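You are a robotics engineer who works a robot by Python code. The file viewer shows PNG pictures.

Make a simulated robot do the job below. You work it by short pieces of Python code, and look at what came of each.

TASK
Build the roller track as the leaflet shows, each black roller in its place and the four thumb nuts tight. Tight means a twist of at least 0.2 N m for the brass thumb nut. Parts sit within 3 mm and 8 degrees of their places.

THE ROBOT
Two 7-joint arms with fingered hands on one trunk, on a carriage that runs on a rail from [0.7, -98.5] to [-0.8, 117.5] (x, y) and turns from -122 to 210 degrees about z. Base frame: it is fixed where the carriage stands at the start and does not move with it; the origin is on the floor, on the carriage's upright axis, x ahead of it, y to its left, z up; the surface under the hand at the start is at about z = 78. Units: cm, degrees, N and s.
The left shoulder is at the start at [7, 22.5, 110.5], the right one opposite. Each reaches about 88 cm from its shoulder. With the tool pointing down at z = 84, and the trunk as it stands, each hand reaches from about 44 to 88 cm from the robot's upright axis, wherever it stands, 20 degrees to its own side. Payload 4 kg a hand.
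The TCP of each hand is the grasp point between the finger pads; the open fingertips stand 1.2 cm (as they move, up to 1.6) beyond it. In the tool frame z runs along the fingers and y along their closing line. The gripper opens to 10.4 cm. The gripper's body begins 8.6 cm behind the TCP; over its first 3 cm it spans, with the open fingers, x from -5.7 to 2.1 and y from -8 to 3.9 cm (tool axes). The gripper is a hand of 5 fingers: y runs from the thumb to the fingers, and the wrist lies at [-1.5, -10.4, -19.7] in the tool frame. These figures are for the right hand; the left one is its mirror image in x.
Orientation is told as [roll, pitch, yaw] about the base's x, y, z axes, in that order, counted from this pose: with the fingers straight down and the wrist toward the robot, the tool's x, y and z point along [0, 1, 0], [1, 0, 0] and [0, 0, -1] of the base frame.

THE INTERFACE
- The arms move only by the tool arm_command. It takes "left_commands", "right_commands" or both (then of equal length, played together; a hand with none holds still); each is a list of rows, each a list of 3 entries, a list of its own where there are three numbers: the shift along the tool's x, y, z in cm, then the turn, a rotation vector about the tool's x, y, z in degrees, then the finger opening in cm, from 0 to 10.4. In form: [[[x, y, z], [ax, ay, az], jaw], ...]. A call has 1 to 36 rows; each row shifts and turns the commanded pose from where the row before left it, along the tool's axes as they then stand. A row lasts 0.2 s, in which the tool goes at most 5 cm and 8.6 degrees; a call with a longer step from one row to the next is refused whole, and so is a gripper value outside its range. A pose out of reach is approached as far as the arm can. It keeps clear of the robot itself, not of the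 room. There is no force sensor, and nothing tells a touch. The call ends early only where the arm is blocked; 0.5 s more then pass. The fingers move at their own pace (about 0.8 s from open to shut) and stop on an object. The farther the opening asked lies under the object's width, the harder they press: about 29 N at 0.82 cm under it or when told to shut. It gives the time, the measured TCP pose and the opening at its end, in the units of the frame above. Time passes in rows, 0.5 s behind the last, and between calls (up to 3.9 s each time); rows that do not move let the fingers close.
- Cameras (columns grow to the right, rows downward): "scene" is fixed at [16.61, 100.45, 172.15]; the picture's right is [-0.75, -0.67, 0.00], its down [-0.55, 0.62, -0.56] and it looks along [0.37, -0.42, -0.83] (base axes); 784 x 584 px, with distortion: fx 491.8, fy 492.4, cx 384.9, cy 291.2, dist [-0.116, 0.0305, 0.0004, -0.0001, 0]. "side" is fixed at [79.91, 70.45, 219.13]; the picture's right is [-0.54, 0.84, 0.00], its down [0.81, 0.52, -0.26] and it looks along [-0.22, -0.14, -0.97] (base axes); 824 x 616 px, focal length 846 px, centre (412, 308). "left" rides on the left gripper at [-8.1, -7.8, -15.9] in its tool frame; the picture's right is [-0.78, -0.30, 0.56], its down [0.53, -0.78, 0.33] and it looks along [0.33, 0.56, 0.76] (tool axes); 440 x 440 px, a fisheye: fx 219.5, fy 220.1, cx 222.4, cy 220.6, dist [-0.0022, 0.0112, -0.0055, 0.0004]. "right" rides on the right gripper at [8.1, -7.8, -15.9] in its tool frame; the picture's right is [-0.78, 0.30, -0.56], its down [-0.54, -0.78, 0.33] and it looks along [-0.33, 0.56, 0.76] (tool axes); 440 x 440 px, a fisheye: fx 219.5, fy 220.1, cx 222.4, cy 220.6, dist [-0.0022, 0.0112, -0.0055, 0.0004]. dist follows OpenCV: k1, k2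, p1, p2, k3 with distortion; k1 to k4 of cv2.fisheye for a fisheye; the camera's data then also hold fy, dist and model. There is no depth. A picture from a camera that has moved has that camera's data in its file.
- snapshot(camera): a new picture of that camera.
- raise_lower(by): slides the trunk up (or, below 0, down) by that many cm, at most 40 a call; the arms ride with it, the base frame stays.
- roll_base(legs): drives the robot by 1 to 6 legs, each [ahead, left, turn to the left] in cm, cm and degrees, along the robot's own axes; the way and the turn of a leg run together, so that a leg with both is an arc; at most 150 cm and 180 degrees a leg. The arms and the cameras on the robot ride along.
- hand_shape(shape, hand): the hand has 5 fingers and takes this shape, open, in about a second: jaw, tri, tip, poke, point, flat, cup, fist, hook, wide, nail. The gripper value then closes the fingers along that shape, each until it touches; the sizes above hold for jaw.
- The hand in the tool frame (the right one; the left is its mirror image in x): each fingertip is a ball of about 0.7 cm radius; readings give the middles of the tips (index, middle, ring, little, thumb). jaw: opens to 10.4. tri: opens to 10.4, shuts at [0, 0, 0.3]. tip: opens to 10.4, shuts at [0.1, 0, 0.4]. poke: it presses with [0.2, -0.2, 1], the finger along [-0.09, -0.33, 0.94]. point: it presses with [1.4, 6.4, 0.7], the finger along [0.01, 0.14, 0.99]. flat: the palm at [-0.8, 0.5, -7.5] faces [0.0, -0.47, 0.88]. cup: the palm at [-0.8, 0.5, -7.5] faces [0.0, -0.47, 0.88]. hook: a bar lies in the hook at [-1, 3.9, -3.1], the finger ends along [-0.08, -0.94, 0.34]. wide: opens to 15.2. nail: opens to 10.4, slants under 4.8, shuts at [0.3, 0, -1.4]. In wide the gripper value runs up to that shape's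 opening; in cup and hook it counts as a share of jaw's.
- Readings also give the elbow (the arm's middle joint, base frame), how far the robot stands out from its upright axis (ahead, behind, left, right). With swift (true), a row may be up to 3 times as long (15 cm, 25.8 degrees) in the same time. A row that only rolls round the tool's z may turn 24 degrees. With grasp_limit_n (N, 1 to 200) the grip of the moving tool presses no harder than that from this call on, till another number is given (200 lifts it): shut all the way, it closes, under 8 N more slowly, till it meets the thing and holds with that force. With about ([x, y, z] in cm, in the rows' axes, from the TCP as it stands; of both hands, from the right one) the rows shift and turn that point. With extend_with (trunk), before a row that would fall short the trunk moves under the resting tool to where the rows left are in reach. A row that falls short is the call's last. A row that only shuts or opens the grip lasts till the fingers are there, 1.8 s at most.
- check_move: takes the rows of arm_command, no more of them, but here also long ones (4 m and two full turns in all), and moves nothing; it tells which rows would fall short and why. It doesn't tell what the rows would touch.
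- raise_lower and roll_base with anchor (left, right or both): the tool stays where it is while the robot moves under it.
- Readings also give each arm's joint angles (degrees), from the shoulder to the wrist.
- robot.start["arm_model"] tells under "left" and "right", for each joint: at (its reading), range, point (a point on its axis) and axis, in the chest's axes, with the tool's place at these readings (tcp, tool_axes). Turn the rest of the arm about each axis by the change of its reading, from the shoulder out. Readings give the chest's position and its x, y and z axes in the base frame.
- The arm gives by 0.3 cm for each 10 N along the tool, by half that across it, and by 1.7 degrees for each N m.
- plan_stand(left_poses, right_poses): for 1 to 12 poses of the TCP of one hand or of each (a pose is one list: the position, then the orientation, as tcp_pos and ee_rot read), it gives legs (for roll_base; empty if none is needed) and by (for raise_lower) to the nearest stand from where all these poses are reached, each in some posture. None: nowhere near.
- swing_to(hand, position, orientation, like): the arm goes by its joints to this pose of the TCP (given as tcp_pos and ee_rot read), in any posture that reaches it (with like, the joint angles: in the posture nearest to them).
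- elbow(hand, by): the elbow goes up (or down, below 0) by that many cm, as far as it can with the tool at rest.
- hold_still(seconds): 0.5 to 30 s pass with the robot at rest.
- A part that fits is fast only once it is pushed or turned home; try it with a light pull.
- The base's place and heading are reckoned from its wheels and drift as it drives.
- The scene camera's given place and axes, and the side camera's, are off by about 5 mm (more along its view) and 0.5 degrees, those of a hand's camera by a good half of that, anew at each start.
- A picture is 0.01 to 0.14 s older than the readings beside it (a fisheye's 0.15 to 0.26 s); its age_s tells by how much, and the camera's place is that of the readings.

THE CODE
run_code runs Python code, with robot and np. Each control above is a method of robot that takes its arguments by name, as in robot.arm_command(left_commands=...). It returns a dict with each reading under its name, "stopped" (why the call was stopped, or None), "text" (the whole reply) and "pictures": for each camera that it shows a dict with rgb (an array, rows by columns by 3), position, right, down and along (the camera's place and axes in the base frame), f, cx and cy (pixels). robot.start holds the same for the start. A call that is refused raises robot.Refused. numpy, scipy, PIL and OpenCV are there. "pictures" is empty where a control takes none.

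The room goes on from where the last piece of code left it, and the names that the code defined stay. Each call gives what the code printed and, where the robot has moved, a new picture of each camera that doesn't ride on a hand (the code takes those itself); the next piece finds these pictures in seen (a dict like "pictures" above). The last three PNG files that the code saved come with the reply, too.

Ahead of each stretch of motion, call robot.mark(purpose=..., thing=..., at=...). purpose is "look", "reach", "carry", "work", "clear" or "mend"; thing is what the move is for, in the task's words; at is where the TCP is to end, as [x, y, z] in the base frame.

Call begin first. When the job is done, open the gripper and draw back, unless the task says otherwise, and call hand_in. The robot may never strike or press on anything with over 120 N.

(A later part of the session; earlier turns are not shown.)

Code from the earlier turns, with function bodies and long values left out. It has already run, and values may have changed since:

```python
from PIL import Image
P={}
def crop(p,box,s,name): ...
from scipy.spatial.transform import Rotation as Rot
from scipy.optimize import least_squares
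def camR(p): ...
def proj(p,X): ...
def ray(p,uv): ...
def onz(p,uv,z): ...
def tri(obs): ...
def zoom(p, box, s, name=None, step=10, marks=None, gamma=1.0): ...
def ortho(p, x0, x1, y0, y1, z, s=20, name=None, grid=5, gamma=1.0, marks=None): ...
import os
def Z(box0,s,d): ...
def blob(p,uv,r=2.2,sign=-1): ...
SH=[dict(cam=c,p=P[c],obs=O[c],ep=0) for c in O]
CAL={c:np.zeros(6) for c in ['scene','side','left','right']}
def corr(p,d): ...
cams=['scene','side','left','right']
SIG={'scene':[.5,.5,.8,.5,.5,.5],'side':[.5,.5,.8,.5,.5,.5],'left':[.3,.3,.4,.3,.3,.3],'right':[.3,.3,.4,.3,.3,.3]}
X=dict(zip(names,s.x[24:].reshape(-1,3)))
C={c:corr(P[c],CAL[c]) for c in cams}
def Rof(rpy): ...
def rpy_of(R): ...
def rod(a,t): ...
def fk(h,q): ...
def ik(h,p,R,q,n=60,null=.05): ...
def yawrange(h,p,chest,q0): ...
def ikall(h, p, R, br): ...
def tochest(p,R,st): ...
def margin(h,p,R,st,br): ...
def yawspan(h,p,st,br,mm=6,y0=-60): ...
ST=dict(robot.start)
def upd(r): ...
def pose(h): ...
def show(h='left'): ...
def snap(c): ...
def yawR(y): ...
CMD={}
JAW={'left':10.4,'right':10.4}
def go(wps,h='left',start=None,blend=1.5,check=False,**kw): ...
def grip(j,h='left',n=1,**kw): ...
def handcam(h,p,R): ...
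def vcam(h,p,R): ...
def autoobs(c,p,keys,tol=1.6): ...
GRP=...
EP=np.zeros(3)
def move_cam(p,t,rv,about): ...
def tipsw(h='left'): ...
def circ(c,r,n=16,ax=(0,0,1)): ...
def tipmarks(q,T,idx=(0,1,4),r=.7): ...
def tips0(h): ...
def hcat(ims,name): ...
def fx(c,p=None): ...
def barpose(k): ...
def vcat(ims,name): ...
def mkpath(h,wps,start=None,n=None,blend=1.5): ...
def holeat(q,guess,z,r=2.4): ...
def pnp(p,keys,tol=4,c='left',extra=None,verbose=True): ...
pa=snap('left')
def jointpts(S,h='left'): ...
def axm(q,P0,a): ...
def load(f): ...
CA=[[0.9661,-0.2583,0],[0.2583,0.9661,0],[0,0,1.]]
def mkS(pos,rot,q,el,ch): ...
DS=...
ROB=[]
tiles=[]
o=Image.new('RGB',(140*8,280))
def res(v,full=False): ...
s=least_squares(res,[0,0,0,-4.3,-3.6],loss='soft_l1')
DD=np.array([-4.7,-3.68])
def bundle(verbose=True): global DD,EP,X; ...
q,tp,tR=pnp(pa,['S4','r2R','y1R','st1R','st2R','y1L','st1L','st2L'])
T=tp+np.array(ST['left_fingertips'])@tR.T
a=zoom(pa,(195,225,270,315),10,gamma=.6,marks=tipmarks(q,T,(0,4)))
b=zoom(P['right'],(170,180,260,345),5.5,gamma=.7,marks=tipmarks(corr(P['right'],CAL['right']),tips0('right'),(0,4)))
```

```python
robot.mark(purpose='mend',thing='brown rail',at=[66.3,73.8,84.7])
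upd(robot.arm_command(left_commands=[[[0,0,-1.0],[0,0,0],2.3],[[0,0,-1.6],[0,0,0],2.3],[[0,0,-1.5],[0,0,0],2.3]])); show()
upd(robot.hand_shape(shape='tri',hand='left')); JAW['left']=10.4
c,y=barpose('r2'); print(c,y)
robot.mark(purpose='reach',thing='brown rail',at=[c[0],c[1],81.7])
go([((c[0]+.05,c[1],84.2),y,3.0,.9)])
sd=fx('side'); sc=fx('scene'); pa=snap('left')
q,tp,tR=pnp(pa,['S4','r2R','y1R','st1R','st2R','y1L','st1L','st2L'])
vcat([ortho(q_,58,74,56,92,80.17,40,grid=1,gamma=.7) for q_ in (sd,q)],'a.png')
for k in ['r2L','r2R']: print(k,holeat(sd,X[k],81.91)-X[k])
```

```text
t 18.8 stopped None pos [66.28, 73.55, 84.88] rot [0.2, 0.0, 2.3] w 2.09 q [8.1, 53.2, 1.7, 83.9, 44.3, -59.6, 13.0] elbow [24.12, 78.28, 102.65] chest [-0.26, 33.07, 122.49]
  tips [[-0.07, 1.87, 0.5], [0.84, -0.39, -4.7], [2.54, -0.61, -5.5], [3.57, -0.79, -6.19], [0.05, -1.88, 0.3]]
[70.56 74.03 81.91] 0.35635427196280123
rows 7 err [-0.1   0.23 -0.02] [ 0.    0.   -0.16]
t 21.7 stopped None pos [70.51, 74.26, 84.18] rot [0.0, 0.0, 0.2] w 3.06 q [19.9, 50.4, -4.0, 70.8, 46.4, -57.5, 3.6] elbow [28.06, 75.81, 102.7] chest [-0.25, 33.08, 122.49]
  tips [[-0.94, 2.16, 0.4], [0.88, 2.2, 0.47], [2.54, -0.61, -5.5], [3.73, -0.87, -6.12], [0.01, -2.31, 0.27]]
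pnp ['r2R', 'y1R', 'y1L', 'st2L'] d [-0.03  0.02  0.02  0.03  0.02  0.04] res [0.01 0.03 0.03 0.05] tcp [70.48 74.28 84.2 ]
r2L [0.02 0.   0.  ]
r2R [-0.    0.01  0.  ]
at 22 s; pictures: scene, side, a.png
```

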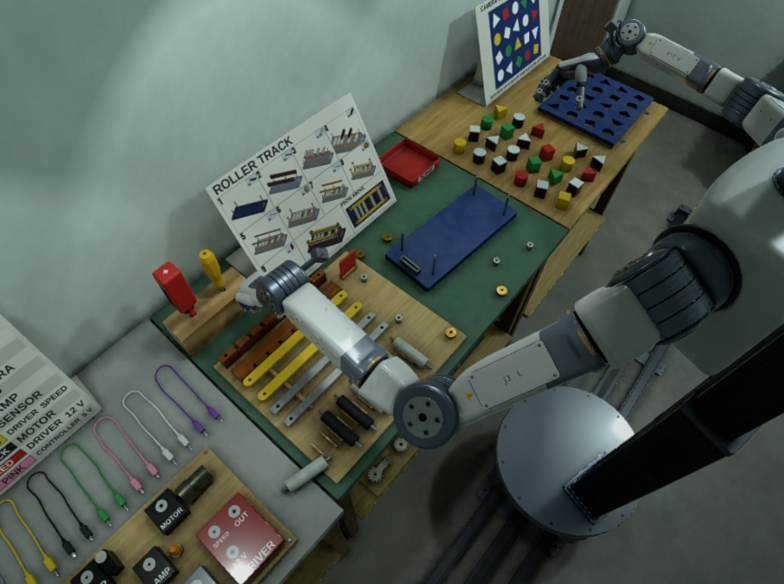

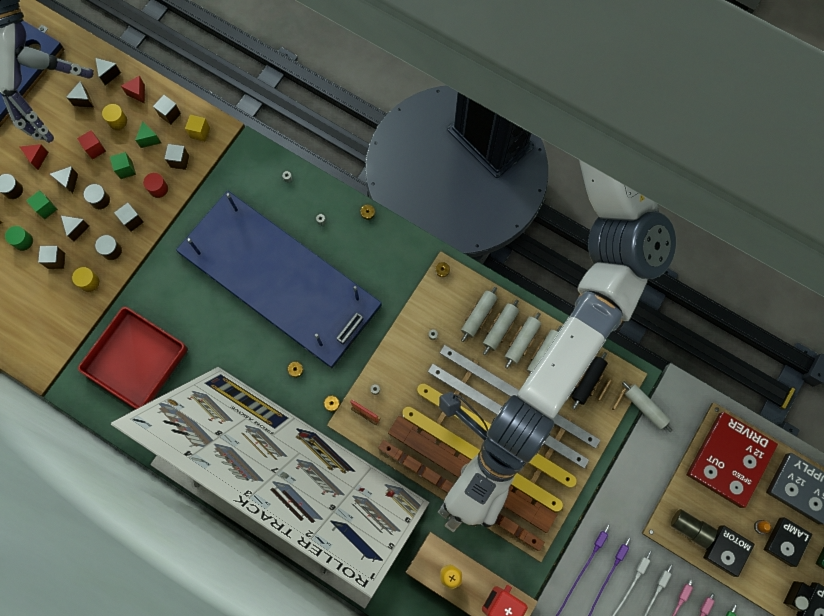

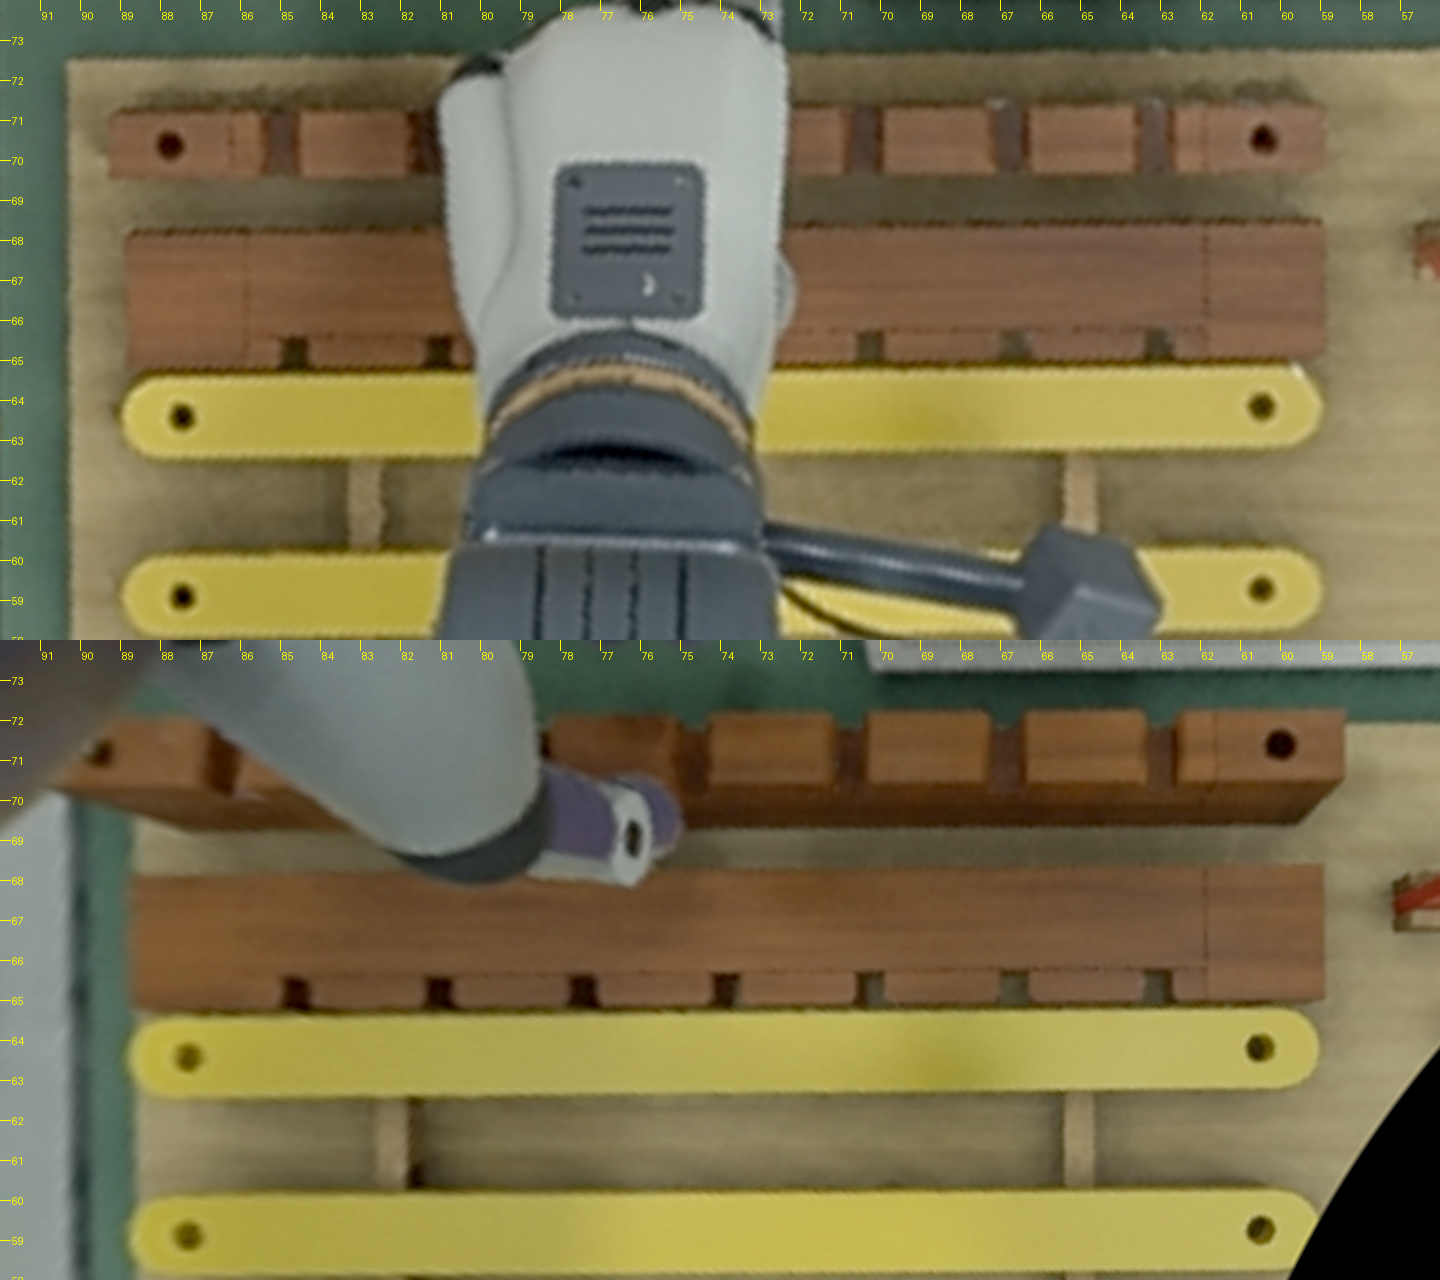

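```python
def free(tolp=.25,tolr=.6,h='left'):
    p,R=pose(h); return np.abs(p-CMD[h][0]).max()<tolp and np.degrees(np.linalg.norm(Rot.from_matrix(R@CMD[h][1].T).as_rotvec()))<tolr and not ST['stopped']
go([((70.6,74.03,83.6),y,3.0,.8),((70.6,74.03,81.7),y,3.0,1.0)],start=(tp,tR))
if free():
    grip(0,n=3,grasp_limit_n=20)
    pb=snap('left'); sd=fx('side')
    zoom(pb,(160,120,400,340),5,'a.png',step=20,gamma=.7)
    for k in ['r2L','r2R']: print(k,holeat(sd,X[k],81.91)-X[k])
```

```text
rows 5 err [ 0.17 -0.04  0.01] [ 0.    0.   -0.16]
t 22.9 stopped None pos [70.77, 73.99, 81.71] rot [0.0, 0.0, 0.2] w 3.13 q [20.2, 48.5, -4.9, 67.8, 45.6, -54.6, 2.4] elbow [28.1, 75.17, 101.95] chest [-0.25, 33.08, 122.49]
  tips [[-0.94, 2.16, 0.4], [0.88, 2.2, 0.47], [2.54, -0.61, -5.5], [3.73, -0.87, -6.12], [0.01, -2.31, 0.27]]
t 24.6 stopped None pos [70.73, 73.96, 82.0] rot [-0.1, -0.1, 0.3] w 0.99 q [20.3, 48.6, -4.9, 67.9, 45.6, -54.8, 2.4] elbow [28.1, 75.17, 101.95] chest [-0.45, 32.97, 122.33]
  tips [[-0.85, 0.56, 0.35], [0.81, 0.57, 0.17], [2.54, -0.67, -5.78], [3.66, -0.76, -6.56], [-0.01, -1.17, 0.14]]
r2L [-0.28  0.01  0.  ]
r2R [ 0.53 -0.81  0.  ]
at 25 s; pictures: scene, side, a.png
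```

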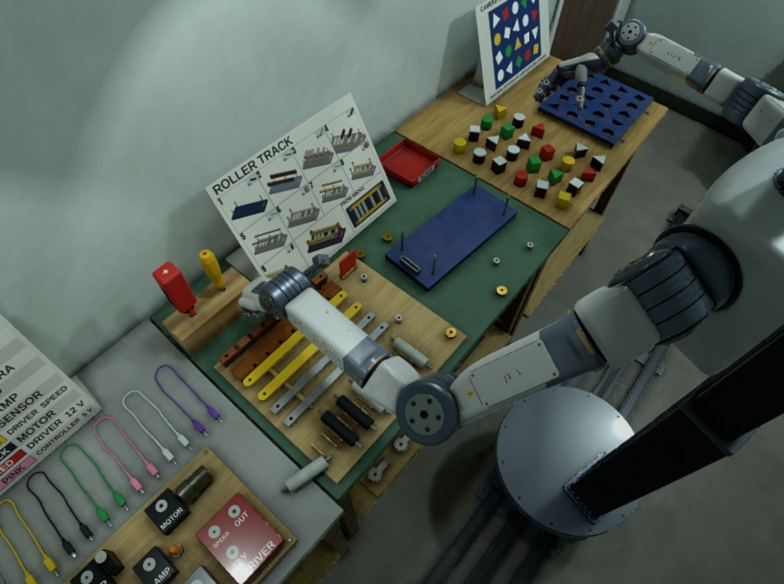

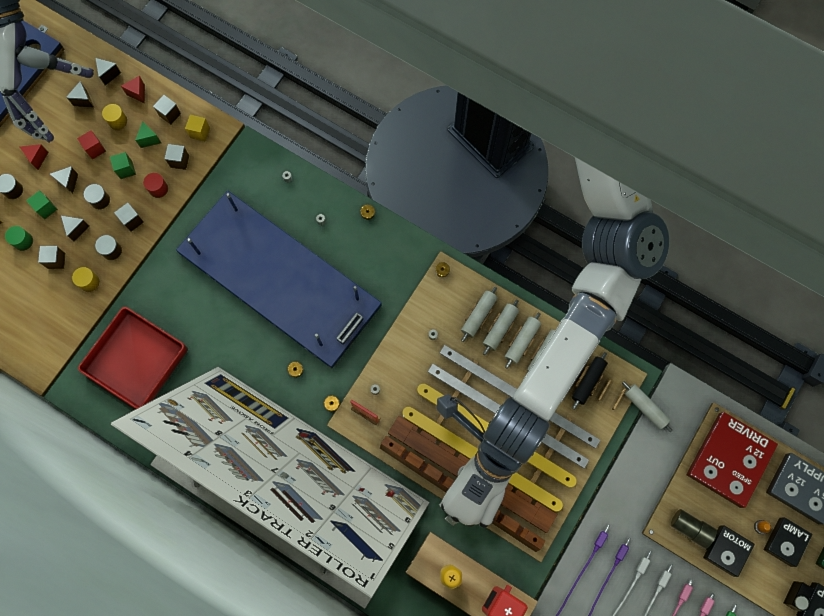

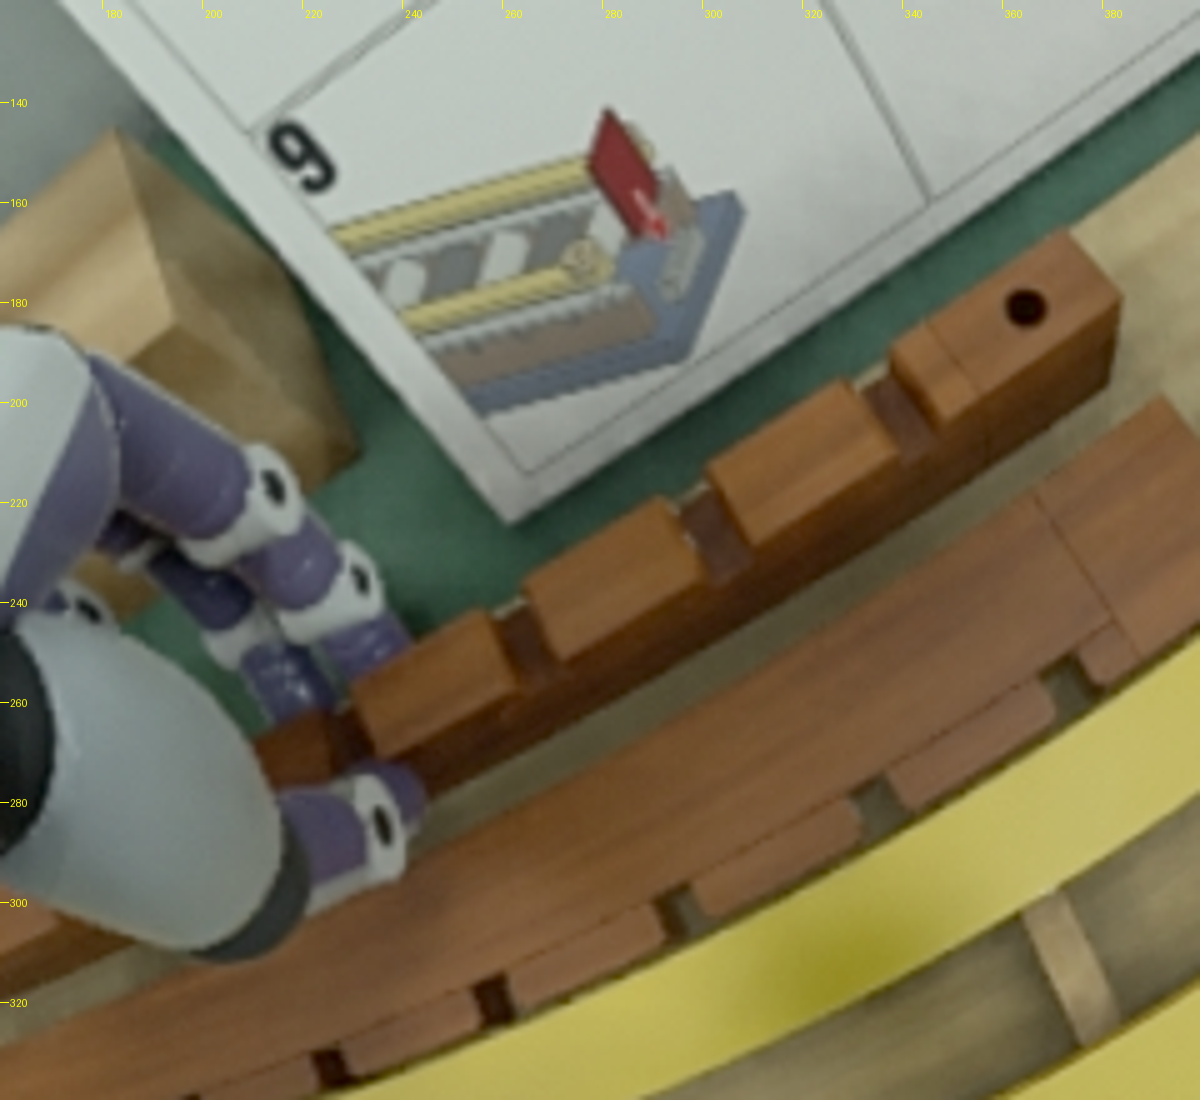

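```python
sd=fx('side'); sc=fx('scene'); pa=snap('left'); q=corr(pa,CAL['left'])
mk=[X[k] for k in ['r2L','r2R']]
vcat([ortho(q_,64,75,56,92,81.91,40,grid=1,gamma=.6,marks=mk) for q_ in (sd,sc,q)],'a.png')
zoom(pa,(190,215,280,310),10,'b.png',gamma=.6,marks=tipmarks(q,tipsw()))
print(pa['age_s'],sd.get('age_s'))
```

```text
0.216 0.031
at 25 s; pictures: a.png, b.png
```

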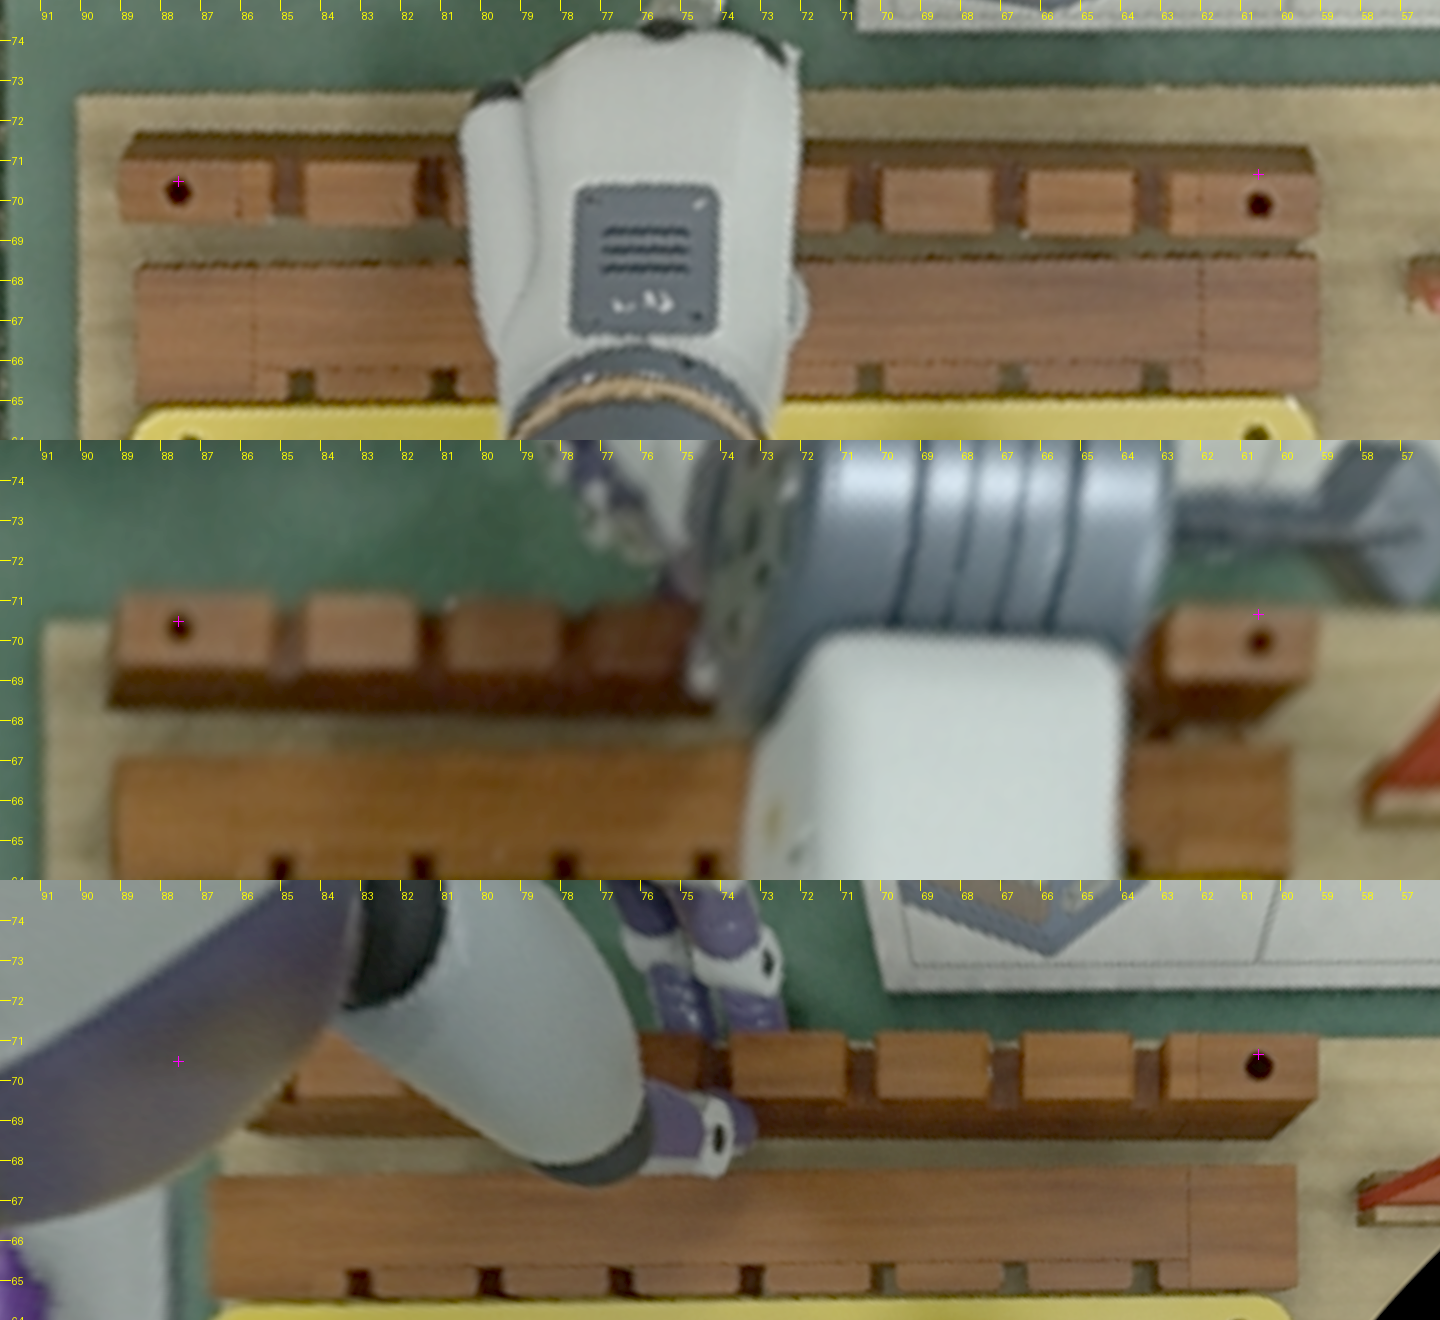

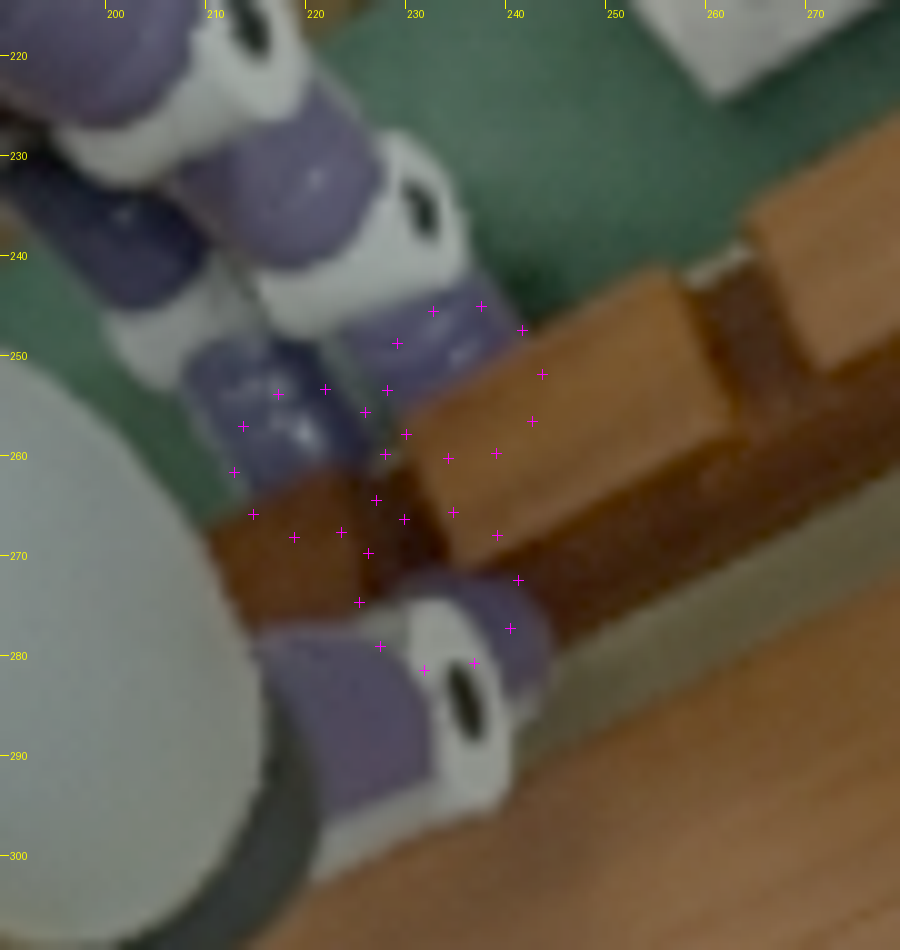

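```python
T=tipsw(); print(T)
T2=T.copy(); T2[4,0]-=0.7
hcat([zoom(sc,(255,295,300,340),16,gamma=.55),zoom(sc,(255,295,300,340),16,gamma=.55,marks=tipmarks(sc,T,(1,4)))],'a.png')
print(ST['text'])
```

```text
[[71.3  73.11 81.65]
 [71.3  74.77 81.83]
 [70.04 76.51 87.77]
 [69.94 77.63 88.55]
 [69.56 73.94 81.86]]
clock: 24.6
left_tcp_pos: [70.73, 73.96, 82.0]
left_ee_rot: [-0.1, -0.1, 0.3]
left_grip_width: 0.99
left_shape: tri
left_fingertips: [[-0.85, 0.56, 0.35], [0.81, 0.57, 0.17], [2.54, -0.67, -5.78], [3.66, -0.76, -6.56], [-0.01, -1.17, 0.14]]
left_joint angles: [20.3, 48.6, -4.9, 67.9, 45.6, -54.8, 2.4]
left_elbow: [28.1, 75.17, 101.95]
right_tcp_pos: [53.93, -9.85, 99.15]
right_ee_rot: [44.9, 11.8, -0.3]
right_grip_width: 10.38
right_shape: jaw
right_fingertips: [[0.63, 5.78, 0.37], [-1.06, 5.91, 0.29], [-2.82, 5.85, 0.03], [-4.31, 5.83, -1.96], [-0.01, -5.83, 0.2]]
right_joint angles: [63.2, 50.1, -57.5, 65.4, -69.2, 67.0, -172.6]
right_elbow: [14.52, -20.11, 113.2]
left joints allow a turn about the tool's z of: [60.0, -110.0]
trunk travel left (down, up): [-72.0, 22.0]
robot x, y, heading: [-0.28, 32.88, -14.8]
stands out: [72.0, 40.4, 106.0, 151.4]
chest position: [-0.45, 32.97, 122.33]
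chest axes: [[0.9661, -0.2582, 0.0007], [0.2582, 0.9661, 0.0005], [-0.0008, -0.0003, 1.0]]
at 25 s; pictures: a.png
```

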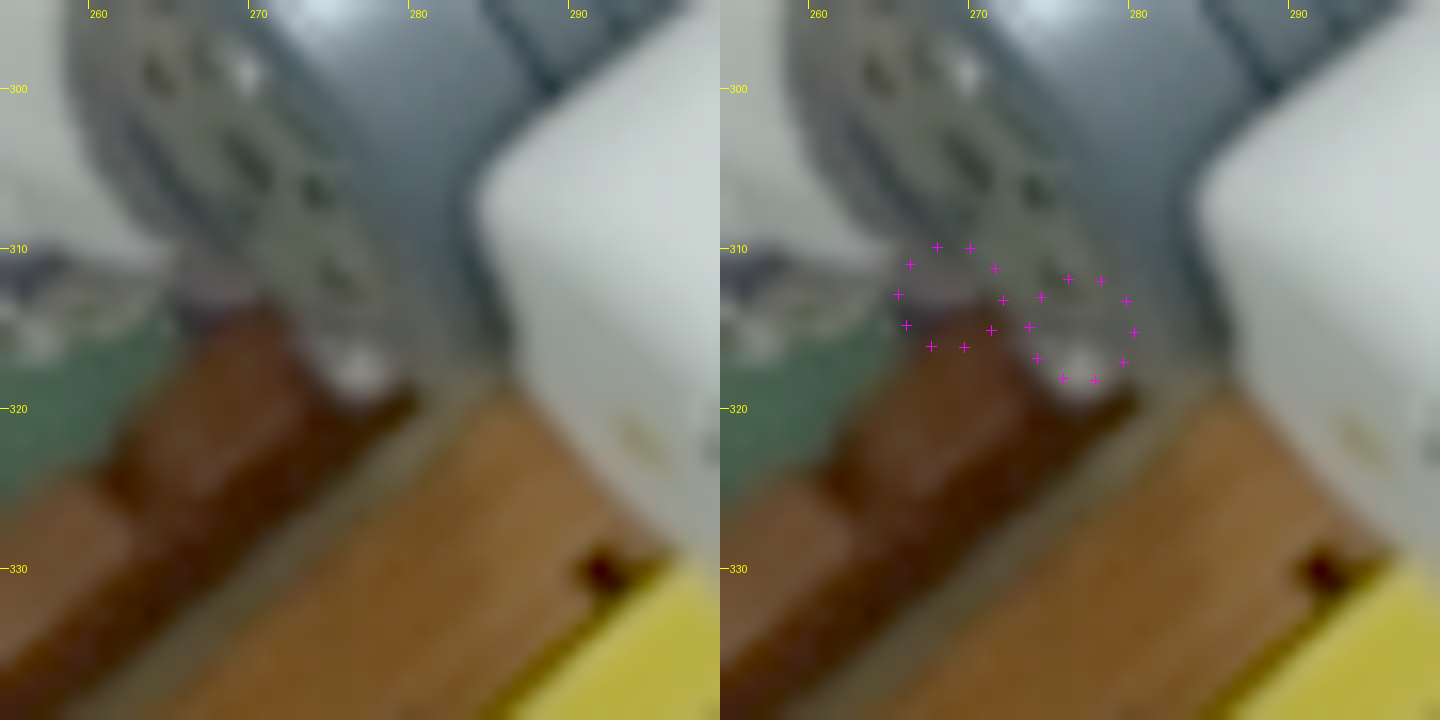

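```python
upd(robot.hold_still(seconds=0.5)); show()
sd=fx('side'); sc=fx('scene'); pa=snap('left'); q=corr(pa,CAL['left'])
vcat([ortho(q_,64,75,56,92,81.91,40,grid=1,gamma=.6,marks=mk) for q_ in (sd,sc,q)],'a.png')
zoom(pa,(190,215,280,310),10,'b.png',gamma=.6,marks=tipmarks(q,tipsw()))
```

```text
t 25.1 stopped None pos [70.72, 74.02, 81.97] rot [-0.2, -0.1, 0.3] w 0.54 q [20.3, 48.6, -4.8, 67.9, 45.6, -54.8, 2.5] elbow [28.1, 75.17, 101.95] chest [-0.41, 32.96, 122.32]
  tips [[-0.89, 0.38, 0.36], [1.08, 0.37, 0.15], [2.46, -0.74, -6.26], [3.59, -0.63, -6.81], [-0.02, -1.34, 0.14]]
at 25 s; pictures: scene, side, a.png, b.png
```

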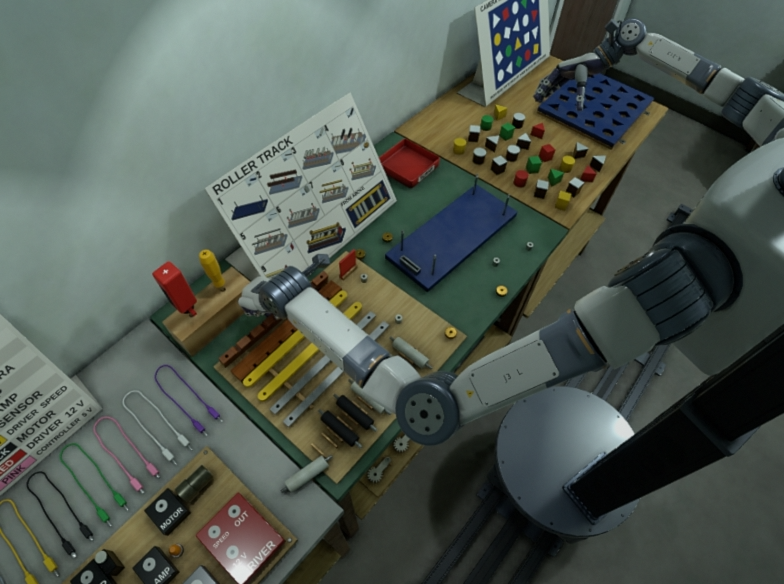

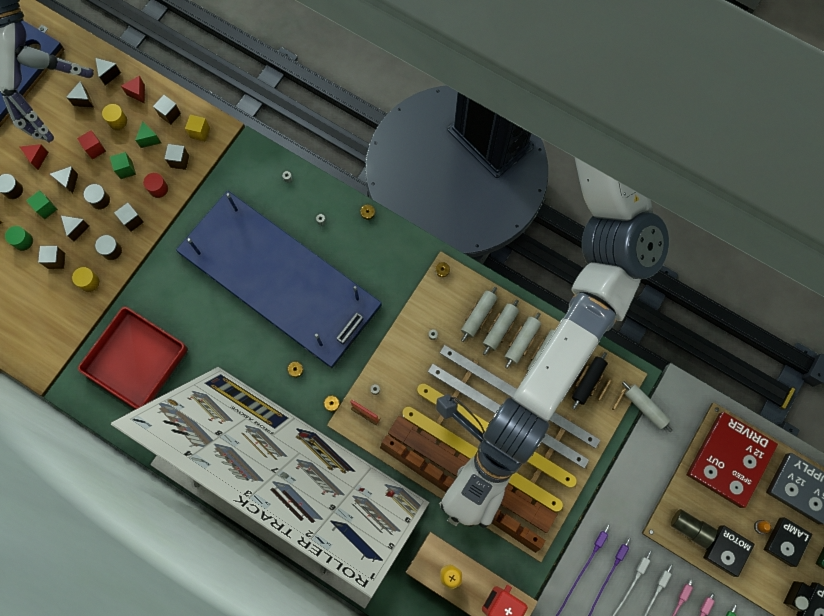

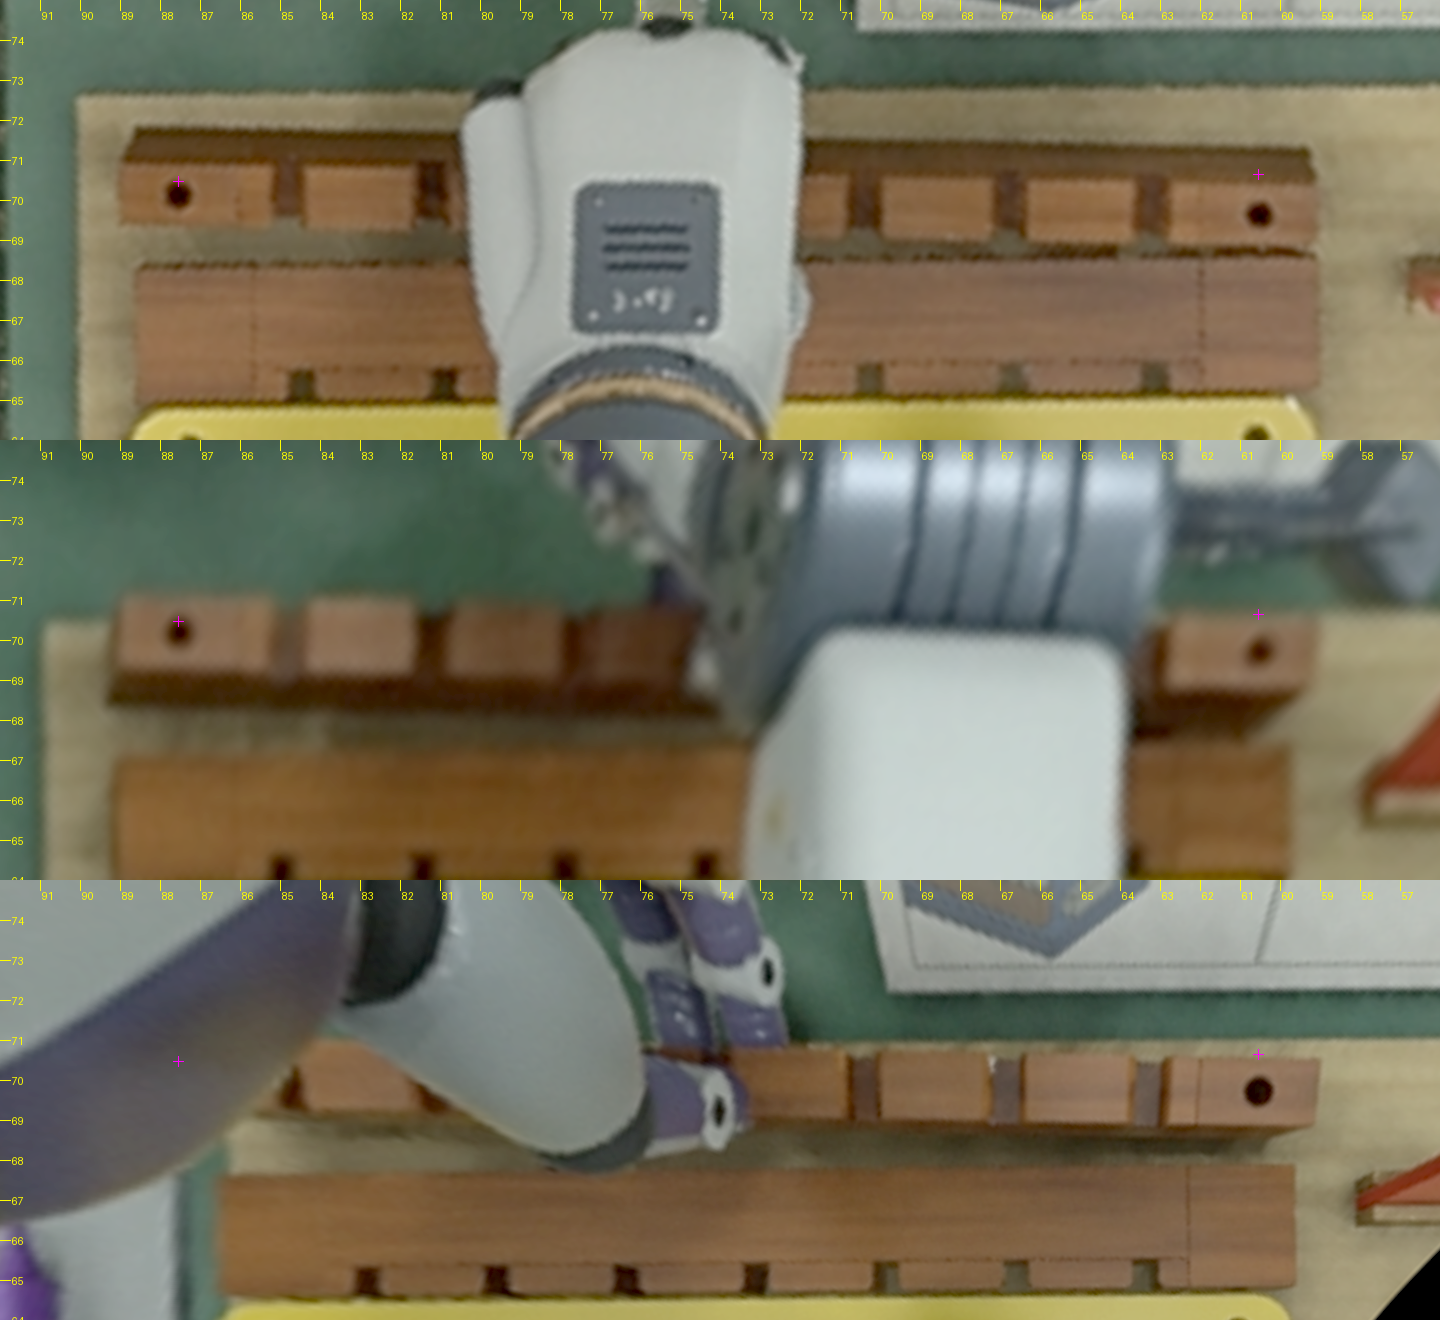

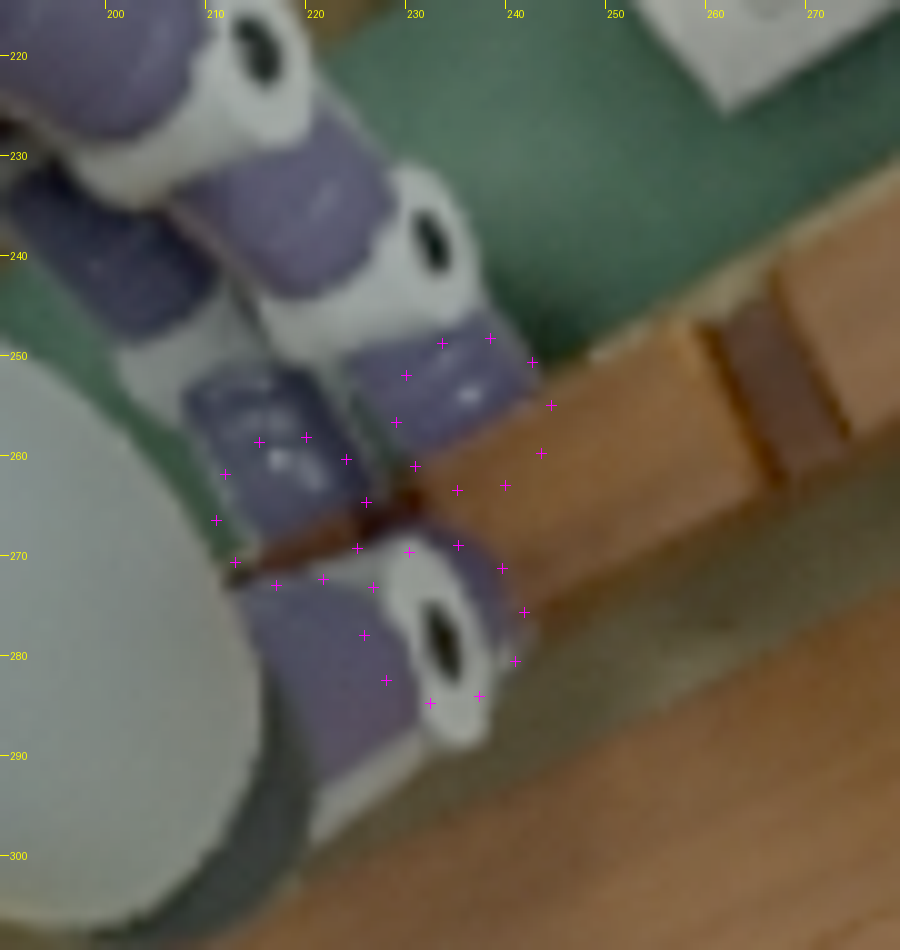

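```python
robot.mark(purpose='mend',thing='brown rail',at=[71.3,74.0,83.7])
Z3=[0,0,0]
rows=[[[0,.3,-.1],Z3,0],[[0,.3,-.05],Z3,0],[Z3,Z3,0],[Z3,Z3,1.3],[Z3,Z3,1.3],[[0,0,-.35],Z3,1.3],[[0,0,-.4],Z3,1.3],[[0,0,-.5],Z3,1.3],[[0,0,-.6],Z3,1.3]]
upd(robot.arm_command(left_commands=rows)); JAW['left']=1.3; show()
sd=fx('side'); sc=fx('scene'); pa=snap('left'); q=corr(pa,CAL['left'])
vcat([ortho(q_,64,75,56,92,81.91,40,grid=1,gamma=.6,marks=mk) for q_ in (sd,sc,q)],'a.png')
zoom(pa,(190,215,280,310),10,'b.png',gamma=.6,marks=tipmarks(q,tipsw()))
```

```text
t 27.8 stopped None pos [71.46, 73.99, 83.45] rot [-0.1, 0.0, 0.3] w 1.46 q [22.2, 49.1, -5.1, 68.2, 45.6, -56.7, 2.6] elbow [28.74, 75.01, 102.51] chest [-0.24, 33.02, 122.5]
  tips [[-0.89, 0.84, 0.26], [0.87, 0.89, 0.26], [2.55, -0.49, -6.56], [3.68, -0.59, -7.15], [-0.1, -1.7, 0.21]]
at 28 s; pictures: scene, side, a.png, b.png
```

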